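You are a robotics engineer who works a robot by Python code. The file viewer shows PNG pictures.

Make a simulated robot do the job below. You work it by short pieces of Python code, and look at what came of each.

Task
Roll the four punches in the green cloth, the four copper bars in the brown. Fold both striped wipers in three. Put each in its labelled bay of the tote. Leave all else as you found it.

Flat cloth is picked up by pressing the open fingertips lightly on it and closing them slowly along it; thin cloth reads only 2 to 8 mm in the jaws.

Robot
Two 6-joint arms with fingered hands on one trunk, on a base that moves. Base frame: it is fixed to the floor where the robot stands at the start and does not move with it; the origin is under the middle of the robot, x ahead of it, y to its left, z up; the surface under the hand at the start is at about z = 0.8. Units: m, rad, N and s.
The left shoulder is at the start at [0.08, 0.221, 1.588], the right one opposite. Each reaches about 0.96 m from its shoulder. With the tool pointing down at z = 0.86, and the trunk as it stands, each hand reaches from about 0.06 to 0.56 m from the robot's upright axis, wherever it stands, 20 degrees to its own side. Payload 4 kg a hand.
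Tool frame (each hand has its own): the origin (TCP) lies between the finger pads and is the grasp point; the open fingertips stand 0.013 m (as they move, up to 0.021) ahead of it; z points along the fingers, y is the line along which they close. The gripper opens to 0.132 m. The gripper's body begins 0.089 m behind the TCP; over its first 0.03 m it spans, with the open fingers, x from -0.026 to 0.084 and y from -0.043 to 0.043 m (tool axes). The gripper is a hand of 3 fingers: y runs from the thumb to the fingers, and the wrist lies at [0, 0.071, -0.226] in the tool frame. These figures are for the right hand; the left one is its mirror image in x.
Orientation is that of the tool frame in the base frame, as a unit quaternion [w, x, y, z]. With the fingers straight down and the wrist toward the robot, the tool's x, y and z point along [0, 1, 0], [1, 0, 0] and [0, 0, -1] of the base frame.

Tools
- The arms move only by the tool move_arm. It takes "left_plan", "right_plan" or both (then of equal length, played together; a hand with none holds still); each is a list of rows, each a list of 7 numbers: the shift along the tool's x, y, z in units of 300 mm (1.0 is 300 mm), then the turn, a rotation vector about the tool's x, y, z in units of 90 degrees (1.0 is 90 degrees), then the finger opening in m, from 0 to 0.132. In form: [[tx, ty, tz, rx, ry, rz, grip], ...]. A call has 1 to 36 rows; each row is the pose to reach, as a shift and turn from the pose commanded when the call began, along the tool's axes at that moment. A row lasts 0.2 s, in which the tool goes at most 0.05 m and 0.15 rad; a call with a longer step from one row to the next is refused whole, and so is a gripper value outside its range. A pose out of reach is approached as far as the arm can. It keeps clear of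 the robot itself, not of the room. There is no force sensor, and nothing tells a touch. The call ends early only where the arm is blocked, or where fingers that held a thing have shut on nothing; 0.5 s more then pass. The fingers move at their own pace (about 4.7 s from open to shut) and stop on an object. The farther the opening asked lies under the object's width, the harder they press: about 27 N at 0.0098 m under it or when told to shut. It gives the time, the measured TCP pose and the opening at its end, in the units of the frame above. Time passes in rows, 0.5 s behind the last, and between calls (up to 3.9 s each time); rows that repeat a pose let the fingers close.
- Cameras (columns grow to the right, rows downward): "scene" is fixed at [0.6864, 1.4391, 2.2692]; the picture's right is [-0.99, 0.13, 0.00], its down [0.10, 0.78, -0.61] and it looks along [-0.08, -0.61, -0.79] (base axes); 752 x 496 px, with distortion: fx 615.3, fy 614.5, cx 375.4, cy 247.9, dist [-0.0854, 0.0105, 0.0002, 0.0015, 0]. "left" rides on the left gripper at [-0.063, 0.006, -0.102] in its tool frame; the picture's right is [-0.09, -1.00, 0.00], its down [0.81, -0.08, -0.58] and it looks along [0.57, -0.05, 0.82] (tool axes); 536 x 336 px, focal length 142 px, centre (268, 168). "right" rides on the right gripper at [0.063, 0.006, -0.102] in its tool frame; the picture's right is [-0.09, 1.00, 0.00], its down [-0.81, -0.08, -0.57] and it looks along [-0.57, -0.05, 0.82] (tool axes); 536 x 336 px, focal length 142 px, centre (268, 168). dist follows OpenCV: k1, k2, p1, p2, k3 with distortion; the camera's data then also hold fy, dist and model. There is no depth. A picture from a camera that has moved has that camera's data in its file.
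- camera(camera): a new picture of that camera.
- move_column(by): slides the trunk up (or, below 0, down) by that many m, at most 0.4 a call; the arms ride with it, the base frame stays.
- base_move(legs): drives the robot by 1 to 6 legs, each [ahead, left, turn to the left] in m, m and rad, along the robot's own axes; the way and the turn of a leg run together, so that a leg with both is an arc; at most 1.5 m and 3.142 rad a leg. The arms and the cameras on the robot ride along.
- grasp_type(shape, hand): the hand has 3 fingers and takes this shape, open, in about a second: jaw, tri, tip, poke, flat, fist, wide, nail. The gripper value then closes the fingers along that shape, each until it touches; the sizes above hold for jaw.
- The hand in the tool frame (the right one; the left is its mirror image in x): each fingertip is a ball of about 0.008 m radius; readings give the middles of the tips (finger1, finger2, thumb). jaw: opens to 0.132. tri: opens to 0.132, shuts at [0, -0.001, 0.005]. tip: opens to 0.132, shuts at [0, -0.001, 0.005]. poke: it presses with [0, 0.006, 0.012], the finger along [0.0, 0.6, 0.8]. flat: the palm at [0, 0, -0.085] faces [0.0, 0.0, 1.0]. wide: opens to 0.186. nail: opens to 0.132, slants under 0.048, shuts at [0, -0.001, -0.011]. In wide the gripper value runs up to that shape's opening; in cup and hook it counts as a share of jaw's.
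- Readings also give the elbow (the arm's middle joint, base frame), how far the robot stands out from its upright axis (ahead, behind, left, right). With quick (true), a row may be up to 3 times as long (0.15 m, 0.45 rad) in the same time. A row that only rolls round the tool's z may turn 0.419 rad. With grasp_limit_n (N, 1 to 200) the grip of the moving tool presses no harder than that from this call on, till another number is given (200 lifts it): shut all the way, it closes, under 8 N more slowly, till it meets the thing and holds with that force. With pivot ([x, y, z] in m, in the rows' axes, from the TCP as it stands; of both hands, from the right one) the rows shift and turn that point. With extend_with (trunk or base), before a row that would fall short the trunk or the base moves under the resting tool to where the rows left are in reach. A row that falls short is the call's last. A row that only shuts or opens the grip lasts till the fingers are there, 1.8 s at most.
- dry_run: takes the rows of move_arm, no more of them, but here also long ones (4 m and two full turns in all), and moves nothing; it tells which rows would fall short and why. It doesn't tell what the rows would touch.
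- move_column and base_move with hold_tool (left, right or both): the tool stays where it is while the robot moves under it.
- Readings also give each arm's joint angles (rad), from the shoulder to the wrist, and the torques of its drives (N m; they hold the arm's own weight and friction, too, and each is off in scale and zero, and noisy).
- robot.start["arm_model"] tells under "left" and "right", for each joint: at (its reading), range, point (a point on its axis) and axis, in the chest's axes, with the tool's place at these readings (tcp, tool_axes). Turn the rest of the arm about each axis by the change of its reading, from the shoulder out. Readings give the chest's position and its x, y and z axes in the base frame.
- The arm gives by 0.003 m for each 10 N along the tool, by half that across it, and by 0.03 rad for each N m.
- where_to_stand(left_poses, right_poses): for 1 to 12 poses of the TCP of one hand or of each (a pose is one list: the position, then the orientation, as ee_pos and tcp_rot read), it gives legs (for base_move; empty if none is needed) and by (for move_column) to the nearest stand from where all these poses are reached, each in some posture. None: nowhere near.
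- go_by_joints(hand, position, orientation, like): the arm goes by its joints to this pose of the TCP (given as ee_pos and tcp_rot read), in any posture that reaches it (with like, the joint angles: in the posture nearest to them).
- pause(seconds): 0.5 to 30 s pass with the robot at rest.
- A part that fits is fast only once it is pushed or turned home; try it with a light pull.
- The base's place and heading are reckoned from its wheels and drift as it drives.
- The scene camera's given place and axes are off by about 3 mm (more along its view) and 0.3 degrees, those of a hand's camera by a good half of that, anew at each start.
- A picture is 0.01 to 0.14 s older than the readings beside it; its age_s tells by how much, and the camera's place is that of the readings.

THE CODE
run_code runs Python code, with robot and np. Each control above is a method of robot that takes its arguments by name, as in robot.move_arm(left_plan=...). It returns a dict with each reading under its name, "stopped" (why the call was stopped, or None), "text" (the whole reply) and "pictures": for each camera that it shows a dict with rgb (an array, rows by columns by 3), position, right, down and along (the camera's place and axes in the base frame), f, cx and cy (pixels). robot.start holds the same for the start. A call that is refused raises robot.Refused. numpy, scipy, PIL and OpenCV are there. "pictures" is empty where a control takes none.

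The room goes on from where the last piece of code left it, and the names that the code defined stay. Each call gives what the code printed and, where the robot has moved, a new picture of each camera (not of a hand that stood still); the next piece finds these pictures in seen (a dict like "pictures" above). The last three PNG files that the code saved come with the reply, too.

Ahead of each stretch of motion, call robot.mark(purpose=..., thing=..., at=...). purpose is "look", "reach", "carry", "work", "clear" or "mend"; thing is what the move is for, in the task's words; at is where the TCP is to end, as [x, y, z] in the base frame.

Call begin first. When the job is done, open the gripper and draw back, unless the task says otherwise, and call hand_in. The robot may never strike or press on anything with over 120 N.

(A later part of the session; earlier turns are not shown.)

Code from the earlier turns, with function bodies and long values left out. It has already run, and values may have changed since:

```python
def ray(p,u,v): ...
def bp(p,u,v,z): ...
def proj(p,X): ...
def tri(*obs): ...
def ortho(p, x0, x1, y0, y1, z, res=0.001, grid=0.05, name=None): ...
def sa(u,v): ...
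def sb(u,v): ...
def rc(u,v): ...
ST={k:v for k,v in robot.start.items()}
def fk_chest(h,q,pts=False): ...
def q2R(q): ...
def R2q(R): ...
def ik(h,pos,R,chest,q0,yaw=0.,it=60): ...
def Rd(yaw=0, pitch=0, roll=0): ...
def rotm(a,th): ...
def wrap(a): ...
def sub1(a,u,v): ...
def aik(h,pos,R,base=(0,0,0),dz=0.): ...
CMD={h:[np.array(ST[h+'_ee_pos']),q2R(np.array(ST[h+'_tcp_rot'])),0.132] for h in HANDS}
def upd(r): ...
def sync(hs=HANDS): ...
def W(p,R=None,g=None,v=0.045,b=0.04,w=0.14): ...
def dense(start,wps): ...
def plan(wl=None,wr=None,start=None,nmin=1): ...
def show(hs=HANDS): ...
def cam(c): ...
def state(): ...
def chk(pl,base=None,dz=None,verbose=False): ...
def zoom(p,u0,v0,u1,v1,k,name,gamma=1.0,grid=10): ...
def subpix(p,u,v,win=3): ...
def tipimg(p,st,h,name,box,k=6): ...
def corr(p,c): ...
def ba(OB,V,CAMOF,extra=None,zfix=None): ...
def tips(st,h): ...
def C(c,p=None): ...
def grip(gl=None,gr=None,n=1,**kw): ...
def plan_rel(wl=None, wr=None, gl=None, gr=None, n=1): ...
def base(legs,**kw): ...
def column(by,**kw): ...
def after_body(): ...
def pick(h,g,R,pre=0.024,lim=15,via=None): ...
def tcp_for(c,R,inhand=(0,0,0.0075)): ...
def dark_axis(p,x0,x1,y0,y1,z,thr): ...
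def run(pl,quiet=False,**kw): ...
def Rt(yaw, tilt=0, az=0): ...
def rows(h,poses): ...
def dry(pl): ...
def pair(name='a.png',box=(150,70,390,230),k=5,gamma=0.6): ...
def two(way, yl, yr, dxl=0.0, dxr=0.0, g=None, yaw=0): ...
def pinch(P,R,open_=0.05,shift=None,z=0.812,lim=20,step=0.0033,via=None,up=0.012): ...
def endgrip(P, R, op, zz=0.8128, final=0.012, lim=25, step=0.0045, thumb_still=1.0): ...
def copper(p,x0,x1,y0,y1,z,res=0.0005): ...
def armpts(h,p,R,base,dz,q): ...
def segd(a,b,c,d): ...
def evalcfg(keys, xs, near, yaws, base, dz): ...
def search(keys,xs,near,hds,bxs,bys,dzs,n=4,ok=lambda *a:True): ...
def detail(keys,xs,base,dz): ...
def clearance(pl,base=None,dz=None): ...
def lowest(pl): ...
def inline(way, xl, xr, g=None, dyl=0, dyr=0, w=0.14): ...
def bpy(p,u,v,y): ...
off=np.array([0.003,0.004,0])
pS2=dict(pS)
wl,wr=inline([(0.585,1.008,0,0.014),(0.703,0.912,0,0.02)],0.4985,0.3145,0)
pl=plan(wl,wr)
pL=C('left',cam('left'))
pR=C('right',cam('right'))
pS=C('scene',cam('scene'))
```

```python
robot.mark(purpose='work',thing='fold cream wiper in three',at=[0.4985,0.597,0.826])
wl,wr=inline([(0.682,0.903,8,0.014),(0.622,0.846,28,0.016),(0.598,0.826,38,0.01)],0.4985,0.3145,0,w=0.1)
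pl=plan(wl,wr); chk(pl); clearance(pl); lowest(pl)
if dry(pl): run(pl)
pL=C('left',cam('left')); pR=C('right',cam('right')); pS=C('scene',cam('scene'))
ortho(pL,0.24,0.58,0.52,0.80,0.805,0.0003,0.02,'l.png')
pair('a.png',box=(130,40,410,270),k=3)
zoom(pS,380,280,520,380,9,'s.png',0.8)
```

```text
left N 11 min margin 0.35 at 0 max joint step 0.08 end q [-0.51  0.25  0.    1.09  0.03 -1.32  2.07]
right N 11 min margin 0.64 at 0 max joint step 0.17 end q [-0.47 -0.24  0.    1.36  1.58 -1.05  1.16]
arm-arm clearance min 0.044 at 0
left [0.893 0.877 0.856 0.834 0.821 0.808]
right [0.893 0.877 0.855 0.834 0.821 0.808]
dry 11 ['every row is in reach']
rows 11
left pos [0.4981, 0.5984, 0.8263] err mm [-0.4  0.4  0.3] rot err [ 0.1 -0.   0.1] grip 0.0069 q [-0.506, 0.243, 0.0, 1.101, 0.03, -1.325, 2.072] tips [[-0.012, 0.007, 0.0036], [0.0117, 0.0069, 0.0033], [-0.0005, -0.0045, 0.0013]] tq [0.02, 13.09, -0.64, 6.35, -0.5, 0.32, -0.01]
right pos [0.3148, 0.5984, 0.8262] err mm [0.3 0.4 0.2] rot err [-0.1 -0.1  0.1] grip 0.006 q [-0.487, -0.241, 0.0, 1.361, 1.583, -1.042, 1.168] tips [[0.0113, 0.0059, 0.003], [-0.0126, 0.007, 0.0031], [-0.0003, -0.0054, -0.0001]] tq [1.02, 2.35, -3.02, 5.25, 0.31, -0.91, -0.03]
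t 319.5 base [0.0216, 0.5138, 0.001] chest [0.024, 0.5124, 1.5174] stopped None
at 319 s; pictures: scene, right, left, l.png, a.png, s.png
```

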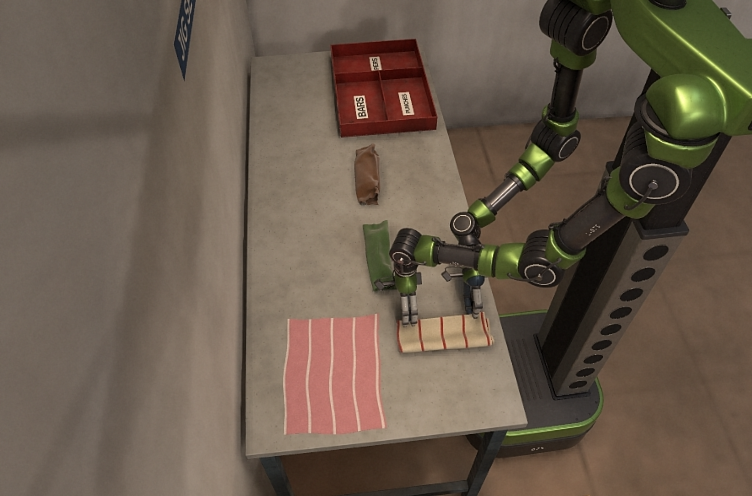

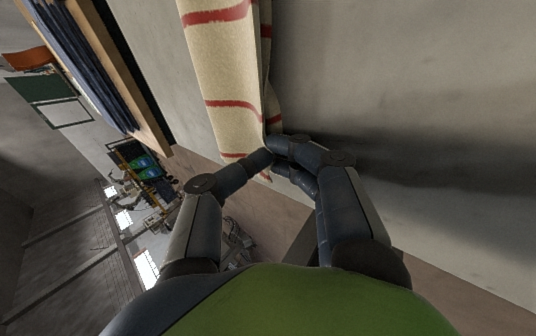

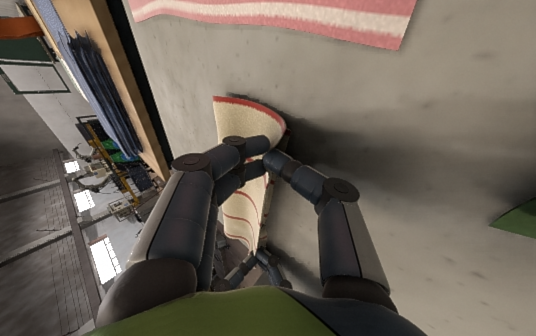

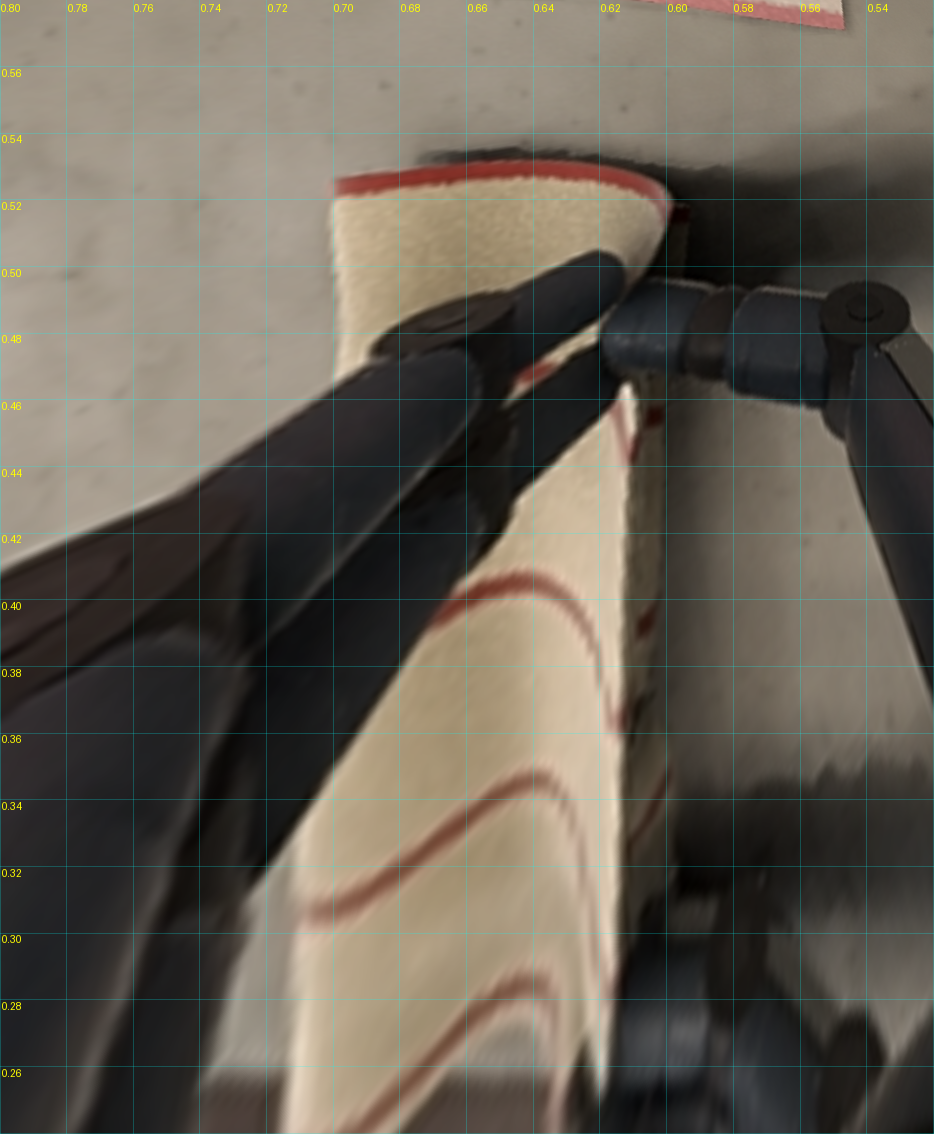

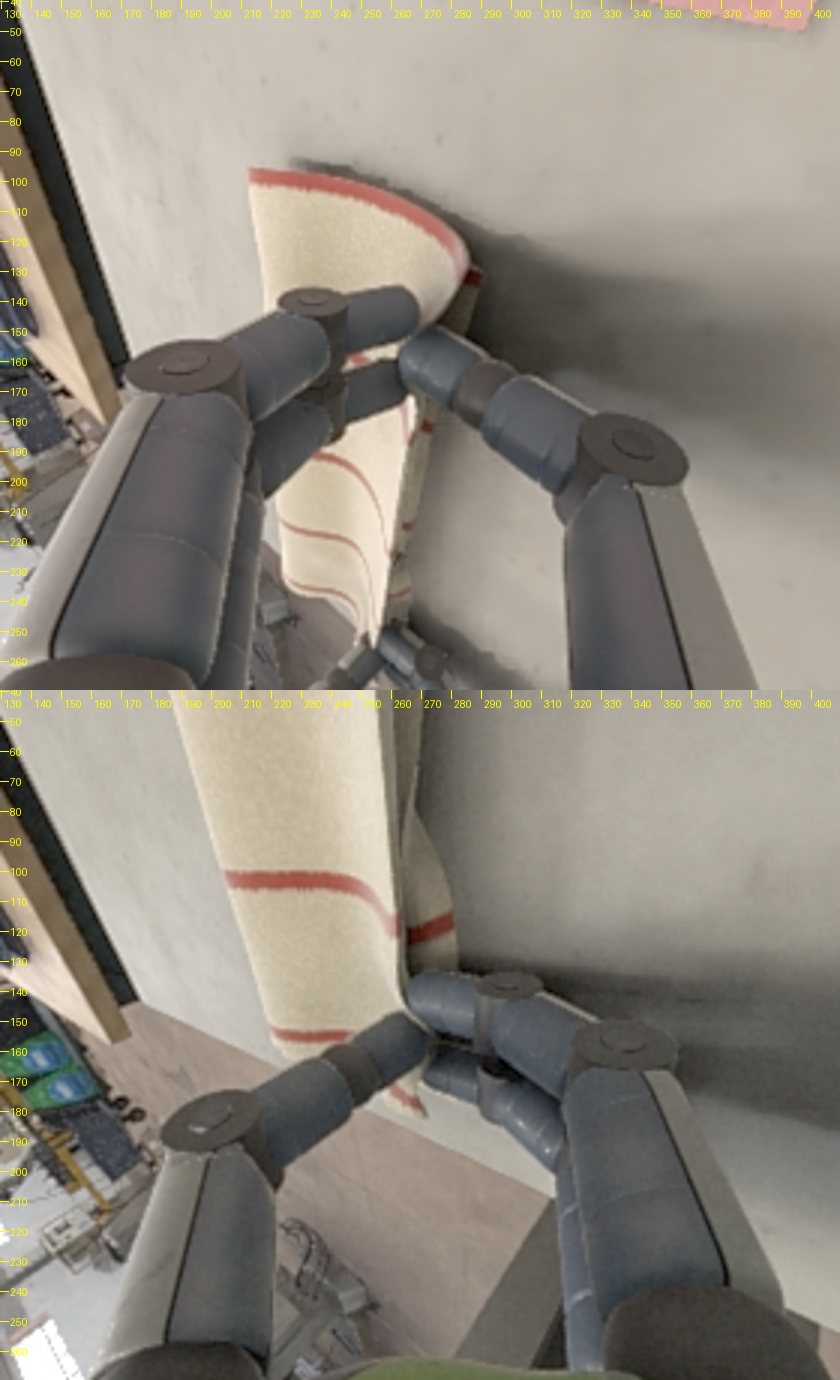

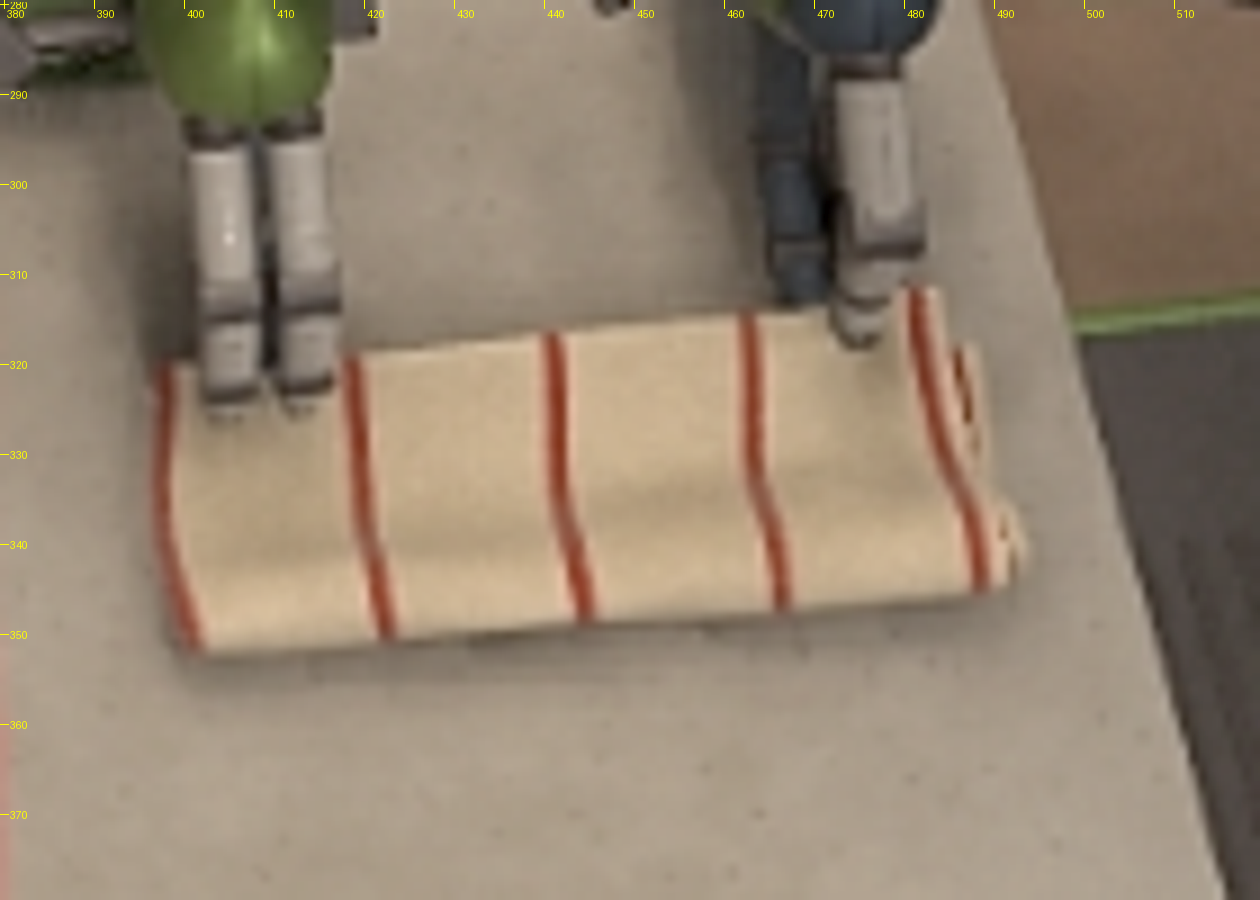

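```python
robot.mark(purpose='work',thing='fold cream wiper in three',at=[0.4985,0.589,0.824])
wl,wr=inline([(0.589,0.8245,38,0.008)],0.4985,0.3145,0)
run(plan(wl,wr),quiet=True)
robot.mark(purpose='clear',thing='cream wiper',at=[0.4985,0.58,0.90])
wl,wr=inline([(0.570,0.829,36,0.012),(0.555,0.86,22,0.025),(0.60,0.90,0,0.035)],0.4985,0.3145)
for w in(wl,wr):
    w[0]['g']=0.02; w[1]['g']=0.03; w[2]['g']=0.05; w[0]['b']=0.008
pl=plan_rel(wl,wr,gl=0.017,gr=0.017); chk(pl); clearance(pl); lowest(pl)
if dry(pl): run(pl)
pL=C('left',cam('left')); pR=C('right',cam('right')); pS=C('scene',cam('scene'))
ortho(pL,0.24,0.58,0.52,0.80,0.807,0.0003,0.02,'l.png')
ortho(pR,0.24,0.58,0.52,0.80,0.807,0.0003,0.02,'r.png')
zoom(pS,380,280,520,380,9,'s.png',0.8)
```

```text
left N 9 min margin 0.50 at 8 max joint step 0.14 end q [-0.17  0.05  0.    1.57  0.69 -1.51  1.73]
right N 9 min margin 0.69 at 8 max joint step 0.27 end q [-0.84 -0.18  0.    1.81  0.49 -1.13  2.31]
arm-arm clearance min 0.049 at 0
left [0.803 0.81  0.835 0.869 0.887]
right [0.803 0.81  0.835 0.869 0.887]
dry 9 ['every row is in reach']
rows 9
left pos [0.4988, 0.6014, 0.9] err mm [0.3 1.4 0. ] rot err [-0.2 -0.1 -0.1] grip 0.0486 q [-0.155, 0.051, 0.0, 1.576, 0.693, -1.513, 1.723] tips [[-0.0121, 0.033, 0.006], [0.0129, 0.0324, 0.0042], [0.0007, -0.0334, 0.0041]] tq [-0.35, 10.09, -0.91, 5.82, 0.41, 0.01, 0.11]
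right pos [0.3146, 0.6009, 0.9007] err mm [0.1 0.9 0.7] rot err [-0.   0.  -0.3] grip 0.0495 q [-0.843, -0.171, 0.0, 1.81, 0.487, -1.124, 2.325] tips [[0.0117, 0.0329, 0.0051], [-0.0118, 0.0338, 0.0051], [0.0001, -0.0337, 0.0038]] tq [1.87, 6.51, -2.99, 6.57, -0.04, 0.19, -0.22]
t 323.2 base [0.0216, 0.5138, 0.001] chest [0.0236, 0.5135, 1.5174] stopped None
at 323 s; pictures: scene, right, left, l.png, r.png, s.png
```

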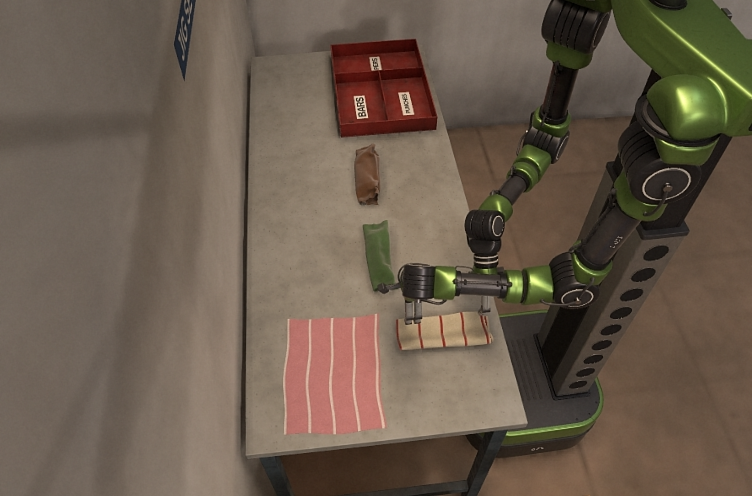

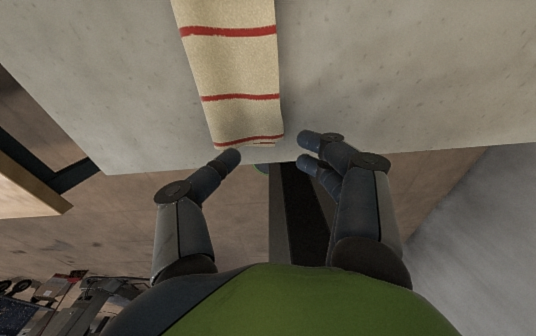

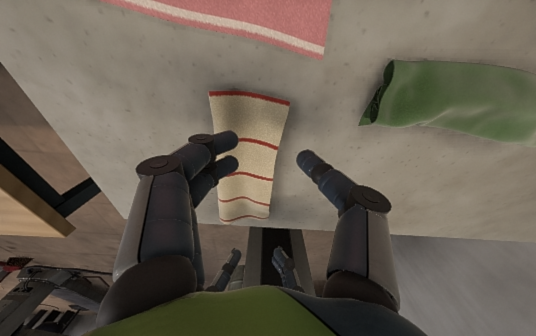

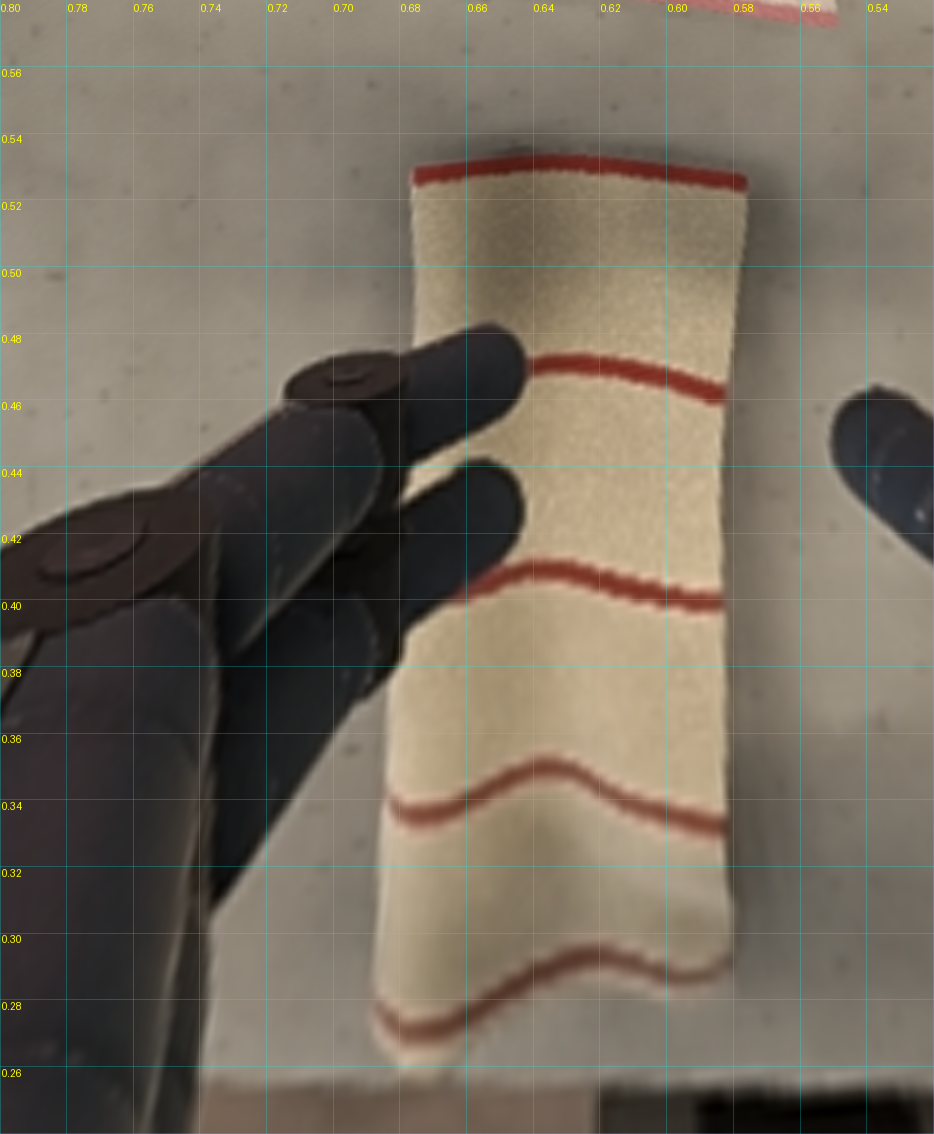

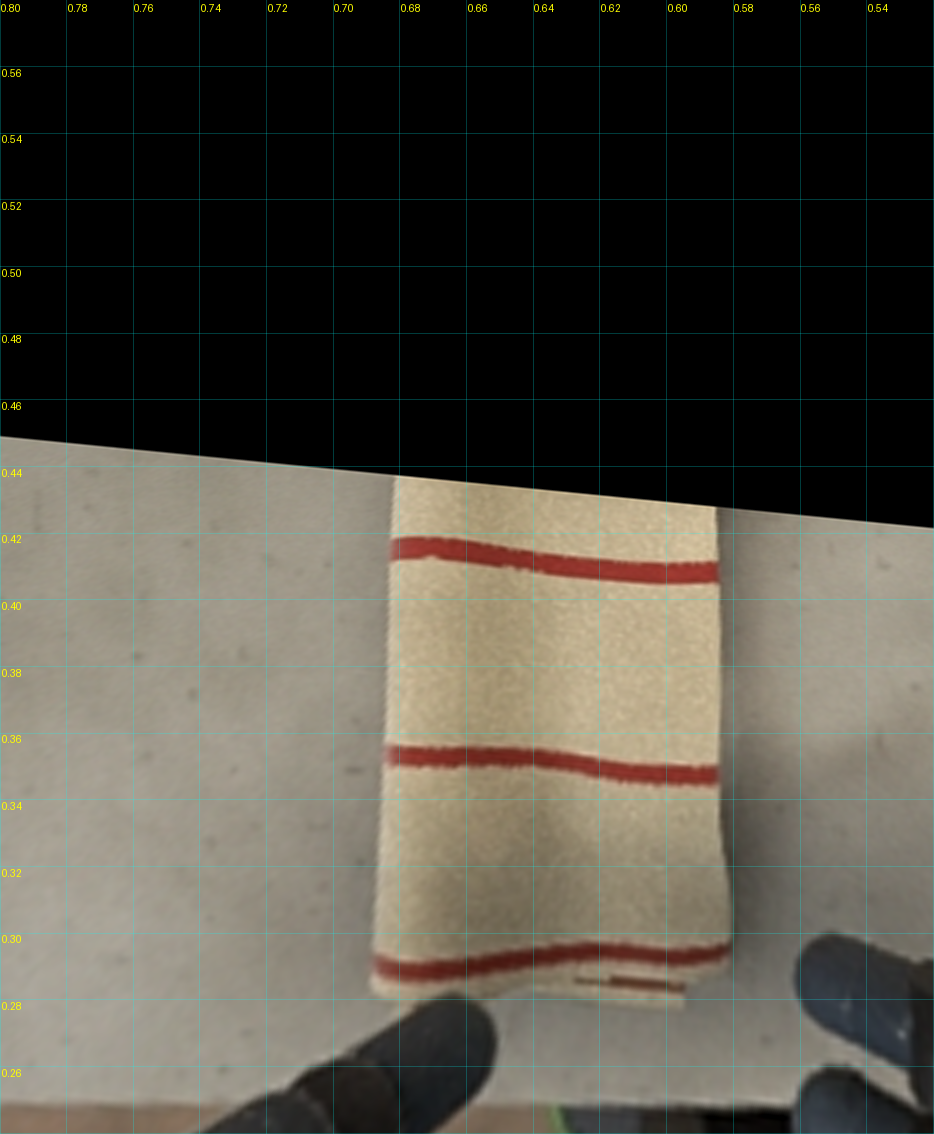

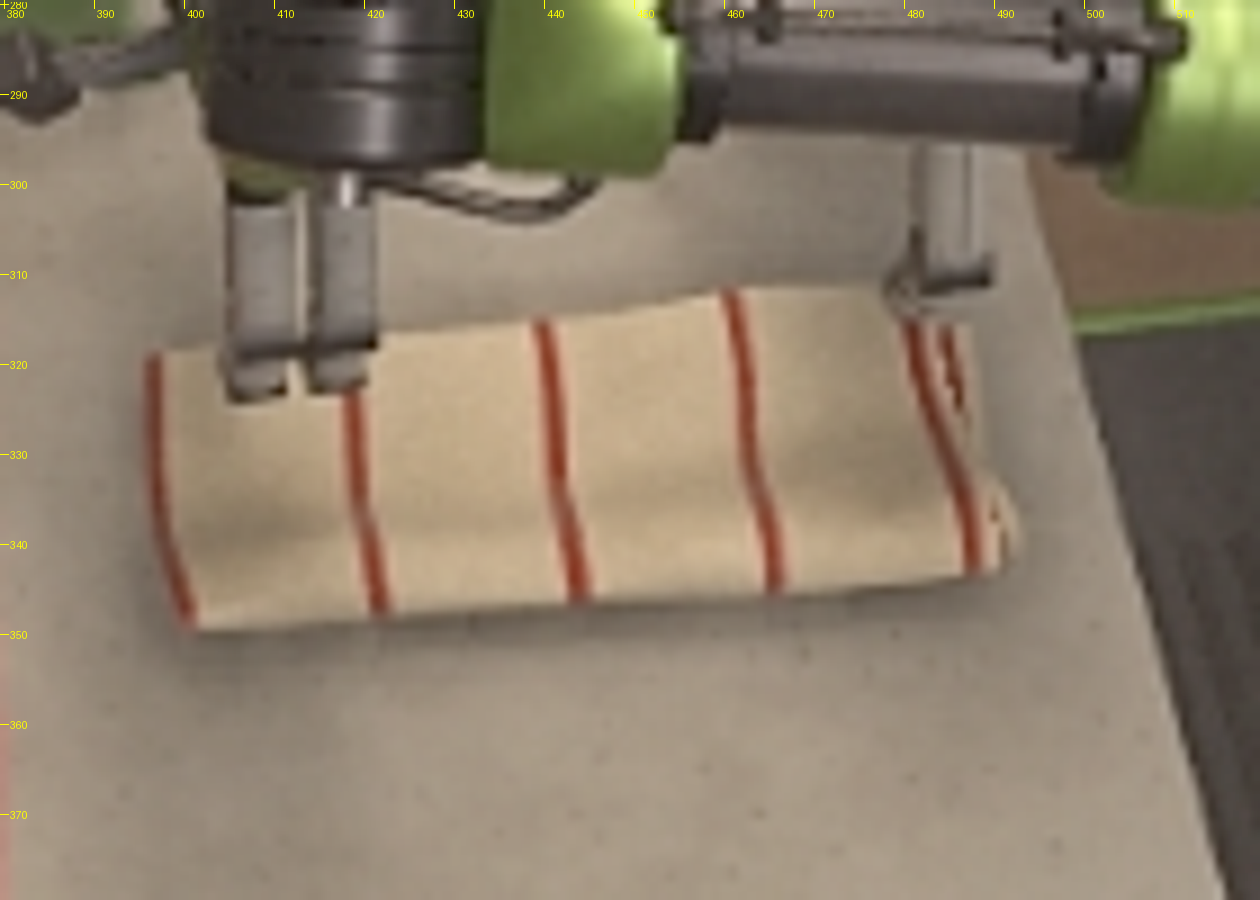

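```python
robot.mark(purpose='reach',thing='pink striped wiper',at=[0.80,0.635,0.88])
b=ST['robot x, y, heading']
base([[0.25-b[0],0.515-b[1],0.0]])
pL=C('left',cam('left')); pR=C('right',cam('right')); pS=C('scene',cam('scene'))
ortho(pL,0.52,0.90,0.48,0.92,0.801,0.0004,0.02,'l.png')
ortho(pR,0.24,0.72,0.48,0.92,0.801,0.0004,0.02,'r.png')
```

```text
stopped None
left pos [0.7256, 0.6023, 0.9008] err mm [0. 0. 0.] rot err [0. 0. 0.] grip 0.0486 q [-0.159, 0.049, 0.0, 1.58, 0.689, -1.513, 1.726] tips [[-0.0121, 0.033, 0.006], [0.0129, 0.0324, 0.0042], [0.0007, -0.0334, 0.0041]] tq [0.16, 9.9, -0.55, 6.23, 0.47, 0.15, 0.03]
right pos [0.5421, 0.6029, 0.9007] err mm [0. 0. 0.] rot err [0. 0. 0.] grip 0.0495 q [-0.845, -0.171, 0.0, 1.808, 0.489, -1.124, 2.323] tips [[0.0117, 0.0329, 0.0051], [-0.0118, 0.0338, 0.0051], [0.0001, -0.0337, 0.0038]] tq [1.82, 6.86, -2.93, 6.65, -0.04, 0.17, -0.22]
t 325.9 base [0.25, 0.5162, -0.001] chest [0.2507, 0.5158, 1.5174] stopped None
at 326 s; pictures: scene, right, left, l.png, r.png
```

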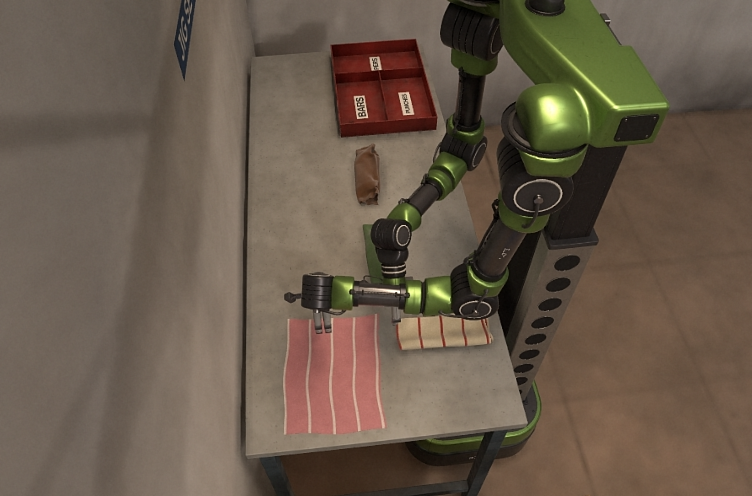

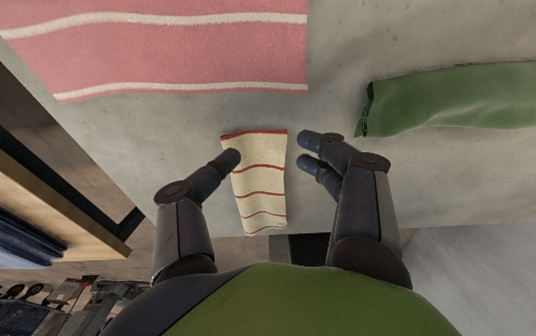

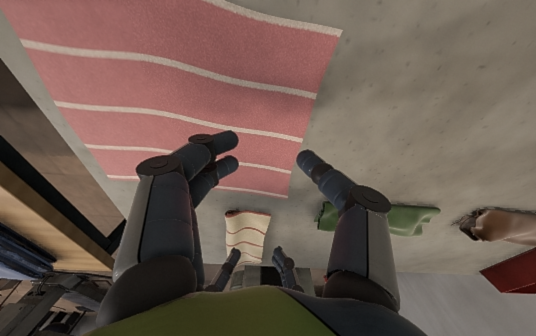

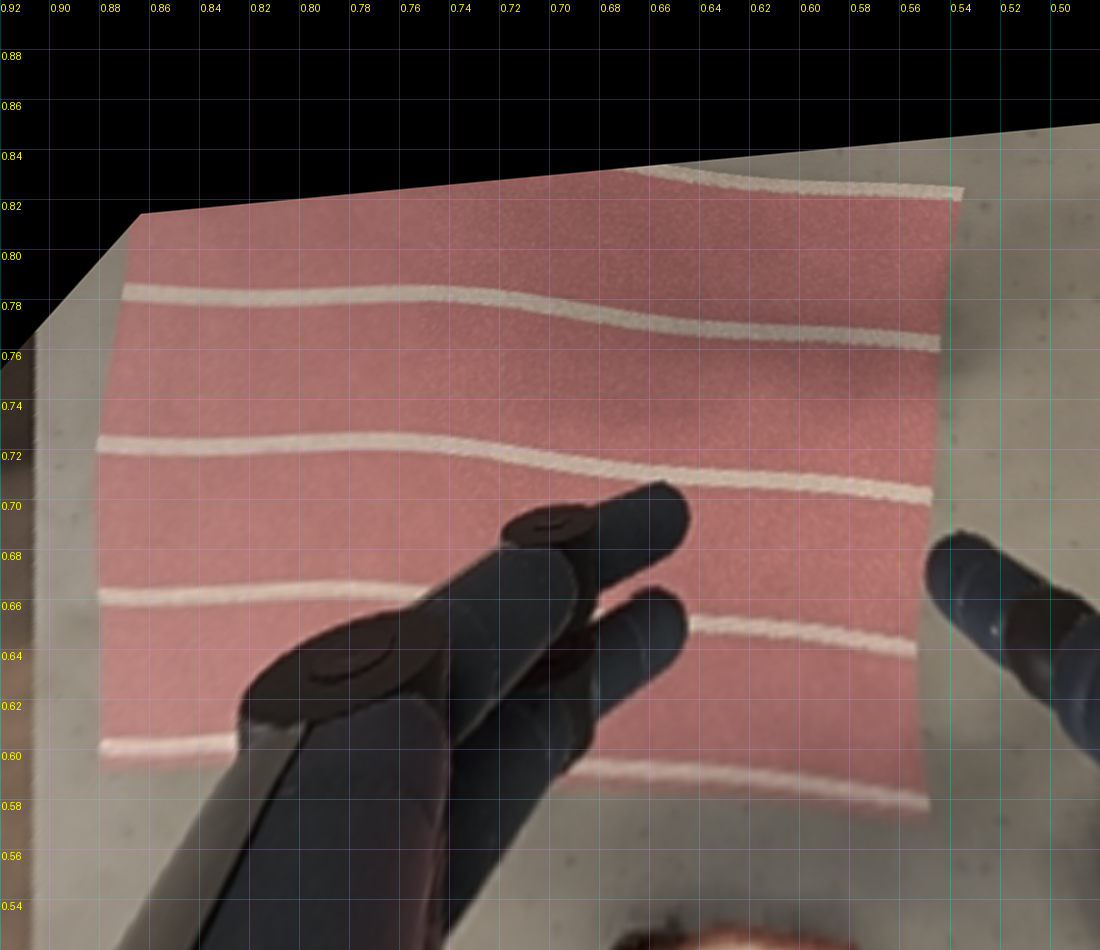

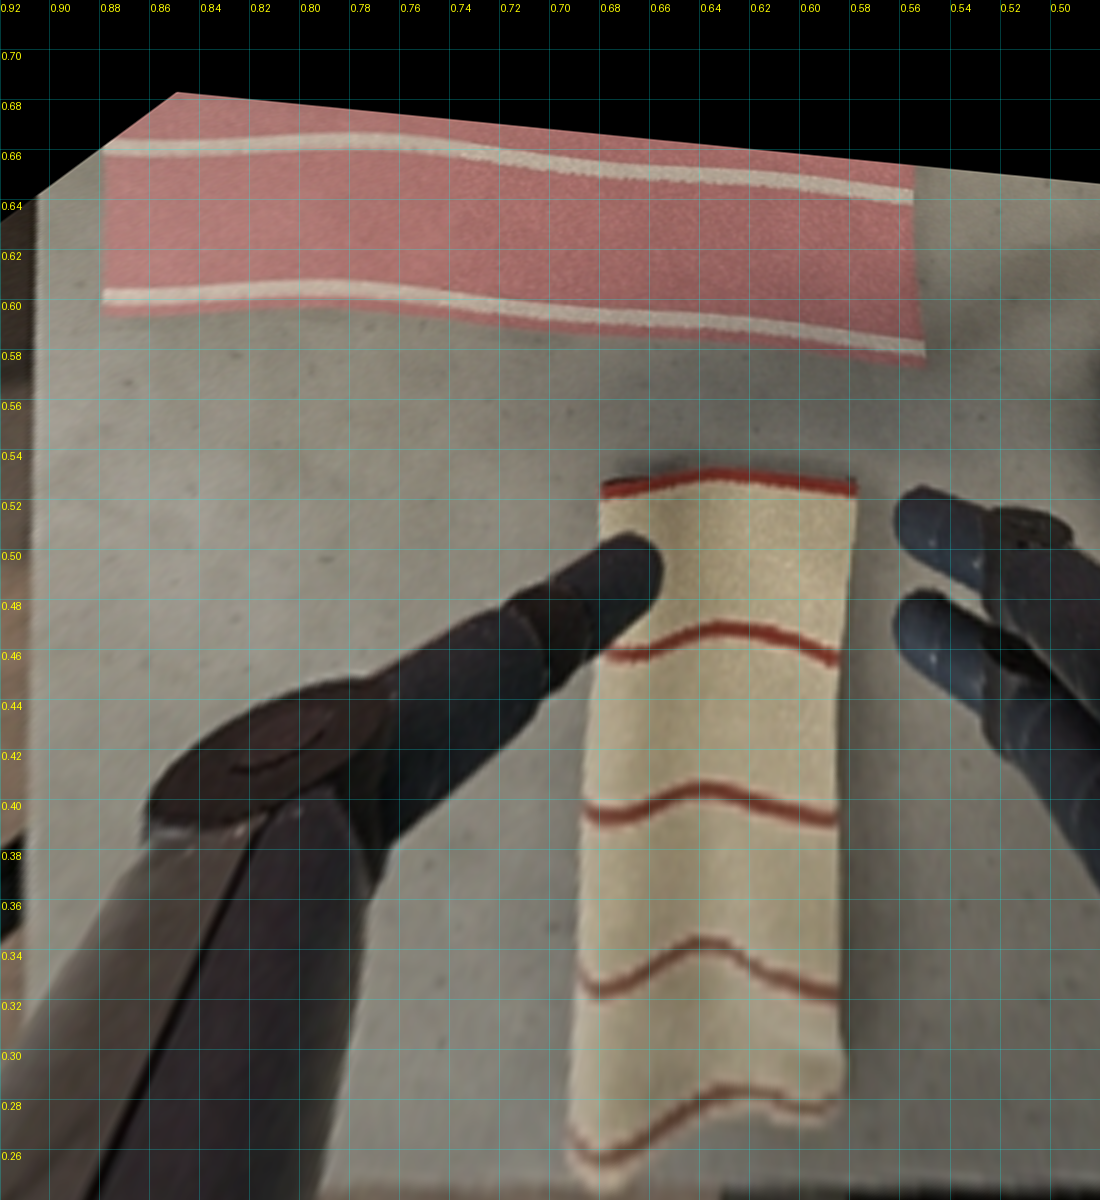

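```python
RWp={'left':Rd(86.3,1.8),'right':Rd(-93.7,1.5)}
PP={'left':(0.800,0.637),'right':(0.6165,0.649)}
robot.mark(purpose='reach',thing='pink striped wiper',at=[0.800,0.637,0.812])
pl=plan([W([*PP['left'],0.812],RWp['left'],0.055)],[W([*PP['right'],0.812],RWp['right'],0.055)]); chk(pl); clearance(pl)
if dry(pl):
    r=pinch(PP,RWp,open_=0.055,shift=None,z=0.812,lim=20,up=0.016)
pL=C('left',cam('left')); pR=C('right',cam('right'))
ortho(pL,0.55,0.87,0.52,0.88,0.801,0.0003,0.02,'l.png')
ortho(pR,0.55,0.75,0.52,0.88,0.801,0.0003,0.02,'r.png')
pair('a.png',box=(130,80,410,250),k=4)
```

```text
left N 5 min margin 0.51 at 0 max joint step 0.19 end q [-0.08  0.33  0.    0.95  0.69 -1.33  1.4 ]
right N 5 min margin 0.69 at 0 max joint step 0.17 end q [-0.8   0.1   0.    1.26  0.55 -0.89  2.19]
arm-arm clearance min 0.049 at 3
dry 5 ['every row is in reach']
rows 25
left pos [0.8005, 0.6375, 0.8134] err mm [0.5 0.5 1.4] rot err [ 0.1 -0.1  0.1] grip 0.0096 q [-0.075, 0.33, 0.0, 0.955, 0.688, -1.337, 1.4] tips [[-0.0117, 0.01, 0.0029], [0.012, 0.0069, 0.0034], [-0.0004, -0.0065, 0.0013]] tq [-0.1, 12.31, -0.58, 3.78, 0.19, 0.37, -0.11]
right pos [0.6174, 0.6497, 0.8138] err mm [0.9 0.7 1.8] rot err [0.1 0.1 0. ] grip 0.009 q [-0.798, 0.108, 0.0, 1.257, 0.546, -0.897, 2.189] tips [[0.0123, 0.0063, 0.0031], [-0.0122, 0.0065, 0.0016], [0.0005, -0.006, 0.0007]] tq [0.58, 8.13, -3.07, 4.31, 0.0, -0.41, 0.03]
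t 334.1 base [0.2499, 0.5162, -0.001] chest [0.2514, 0.516, 1.5175] stopped None
at 334 s; pictures: scene, right, left, l.png, r.png, a.png
```

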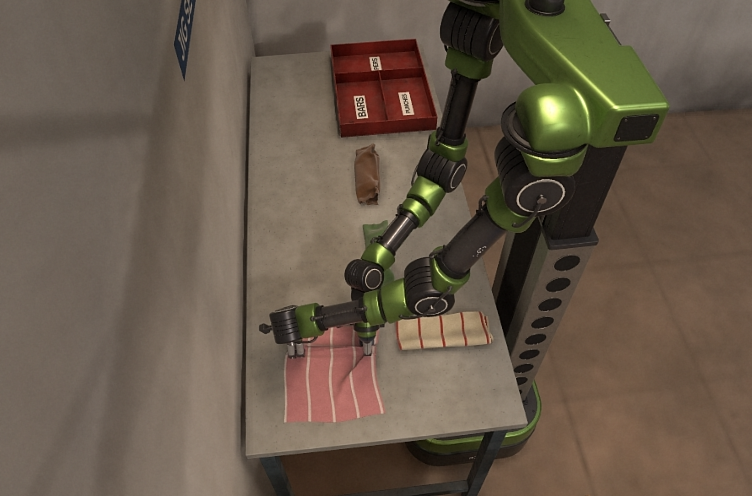

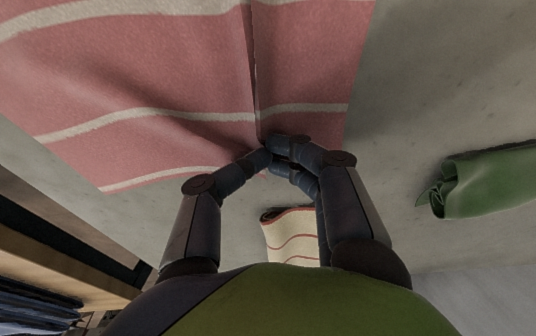

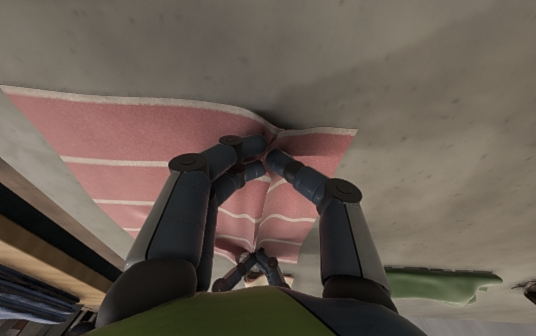

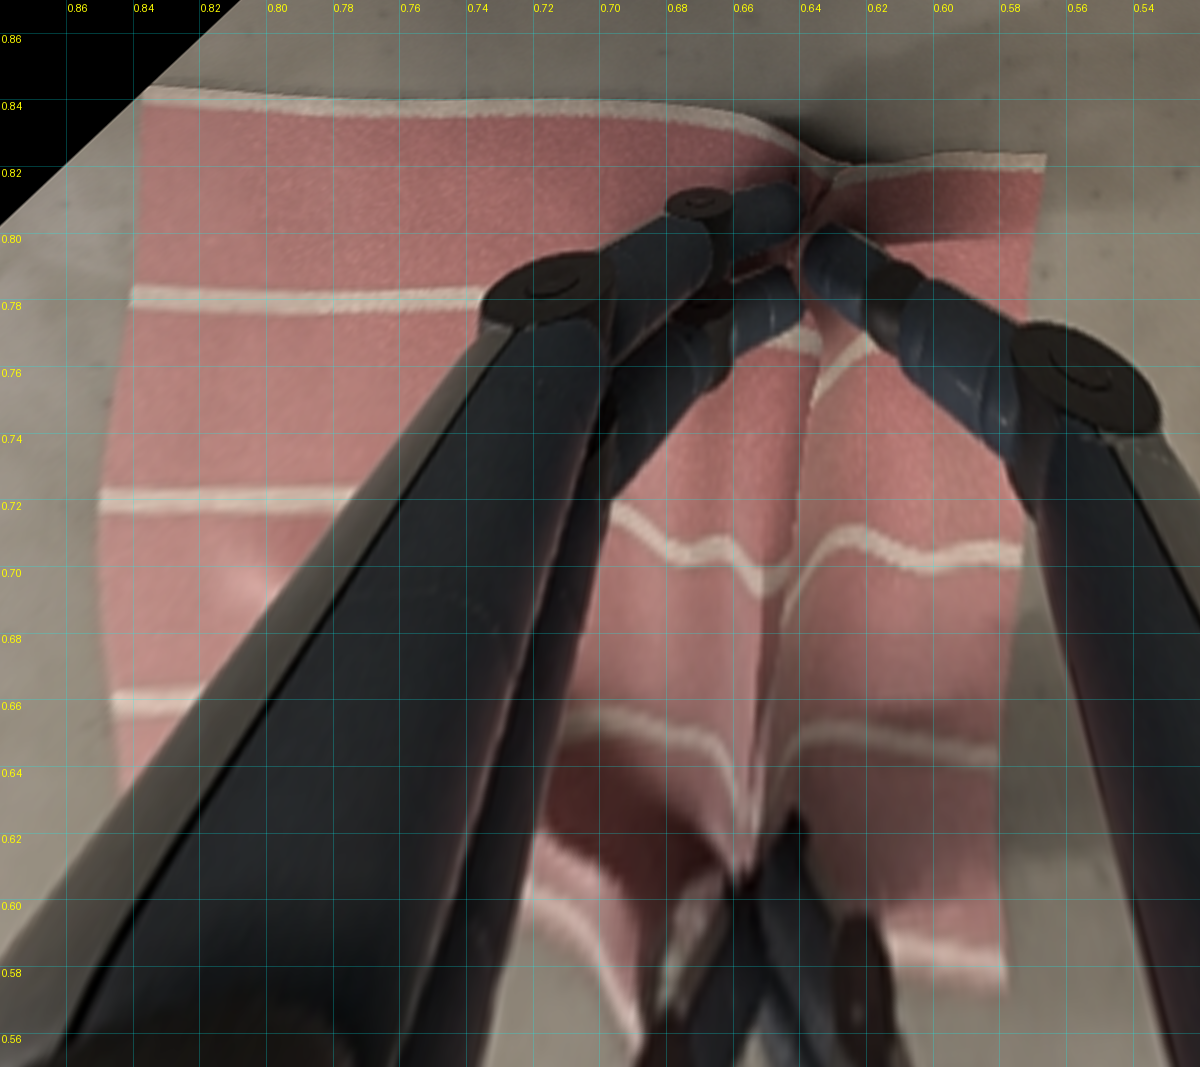

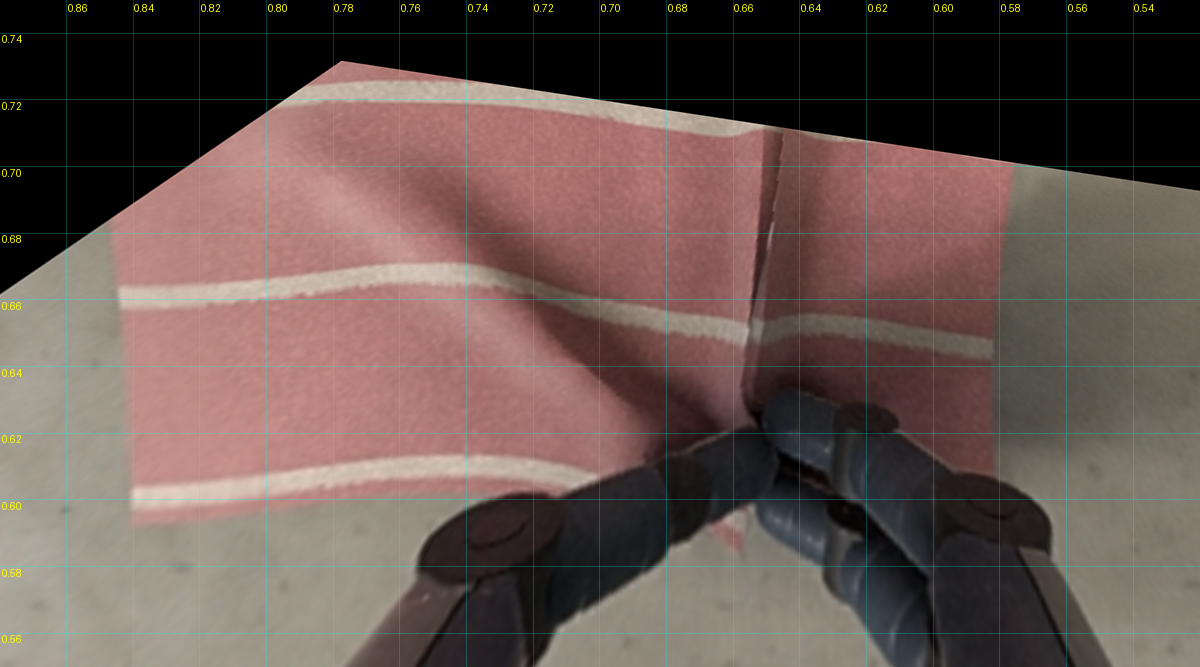

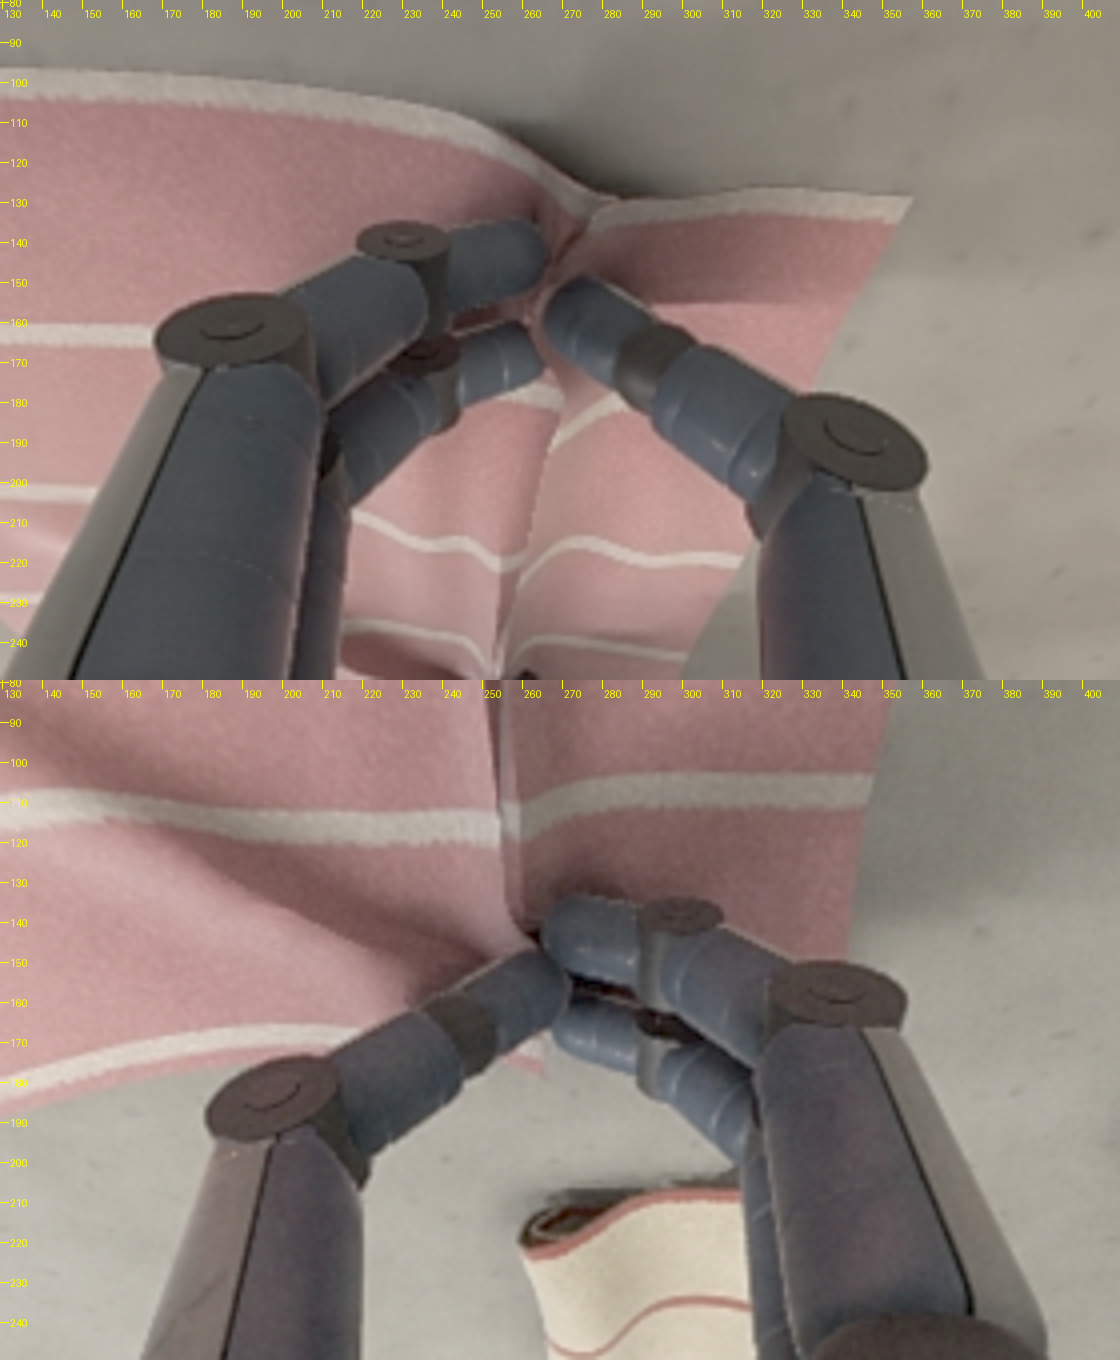

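```python
robot.mark(purpose='work',thing='fold pink wiper in three',at=[0.785,0.60,1.04])
wl=[W([0.798,0.640,0.88],Rt(87.5,0,90),0,v=0.025,b=0.03),W([0.783,0.605,1.045],Rt(90,0,90),0,v=0.03)]
wr=[W([0.6143,0.648,0.88],Rt(-92.5,0,90),0,v=0.025,b=0.03),W([0.599,0.605,1.045],Rt(-90,3,90),0,v=0.03)]
pl=plan(wl,wr); chk(pl); clearance(pl)
if dry(pl): run(pl)
pair('a.png',box=(130,20,410,290),k=3)
zoom(cam('scene'),255,240,405,360,9,'s.png',0.8)
```

```text
left N 10 min margin 0.20 at 9 max joint step 0.11 end q [-0.14  0.25  0.    1.75  0.71 -1.81  1.95]
right N 10 min margin 0.49 at 9 max joint step 0.10 end q [-0.7  -0.02  0.    2.08  0.55 -1.52  2.4 ]
arm-arm clearance min 0.026 at 9
dry 10 ['every row is in reach']
left pos [0.7838, 0.6051, 1.0446] err mm [0. 0. 0.] rot err [0. 0. 0.] grip 0.0075 q [-0.134, 0.248, 0.0, 1.752, 0.714, -1.813, 1.95] tips [[-0.0115, 0.0079, 0.003], [0.012, 0.0069, 0.0034], [-0.0006, -0.0063, 0.0012]] tq [0.47, 13.31, -0.71, 6.17, 0.44, 0.15, 0.12]
right pos [0.5997, 0.6049, 1.0451] err mm [0. 0. 0.] rot err [0. 0. 0.] grip 0.0 q [-0.705, -0.019, 0.0, 2.073, 0.546, -1.52, 2.395] tips [[0.0123, 0.004, 0.0054], [-0.0121, 0.0029, 0.0051], [0.0007, -0.0039, 0.0033]] tq [0.93, 9.09, -3.14, 6.29, -0.16, 0.43, -0.17]
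t 336.9 base [0.2499, 0.5162, -0.001] chest [0.2527, 0.516, 1.5174] stopped stopped in row 10 (right hand): the held thing left the tool; the commanded pose is now the measured one
Traceback (most recent call last):
  File "code126", line 5, in <module>
    if dry(pl): run(pl)
                ~~~^^^^
  File "code25", line 8, in run
    sync(pl.keys()); show(pl.keys()); raise RuntimeError('stopped: '+r['stopped'])
                                      ^^^^^^^^^^^^^^^^^^^^^^^^^^^^^^^^^^^^^^^^^^^^
RuntimeError: stopped: stopped in row 10 (right hand): the held thing left the tool; the commanded pose is now the measured one
at 337 s; pictures: scene, right, left
```

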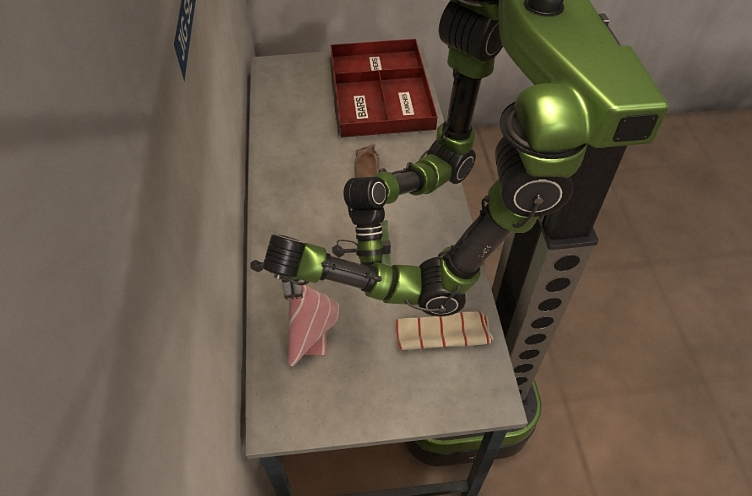

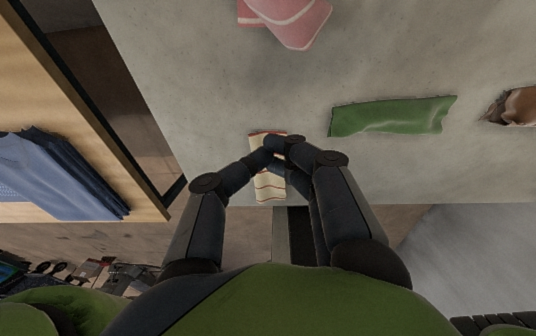

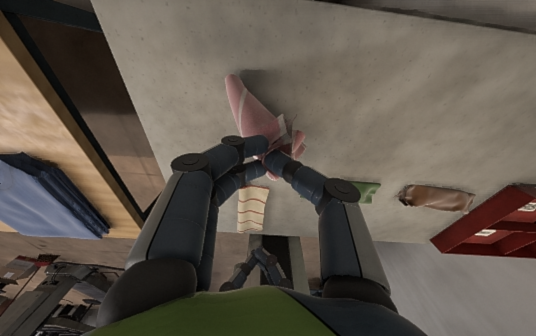

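```python
CMD['left'][2]=0.0; CMD['right'][2]=0.0
pL=C('left',cam('left')); pR=C('right',cam('right')); pS=C('scene',cam('scene'))
zoom(pS,270,270,360,375,11,'s.png',0.8)
zoom(pL,215,60,325,190,9,'l.png',0.6)
zoom(pR,220,0,350,70,10,'r.png',0.6)
```

```text
at 341 s; pictures: s.png, l.png, r.png
```

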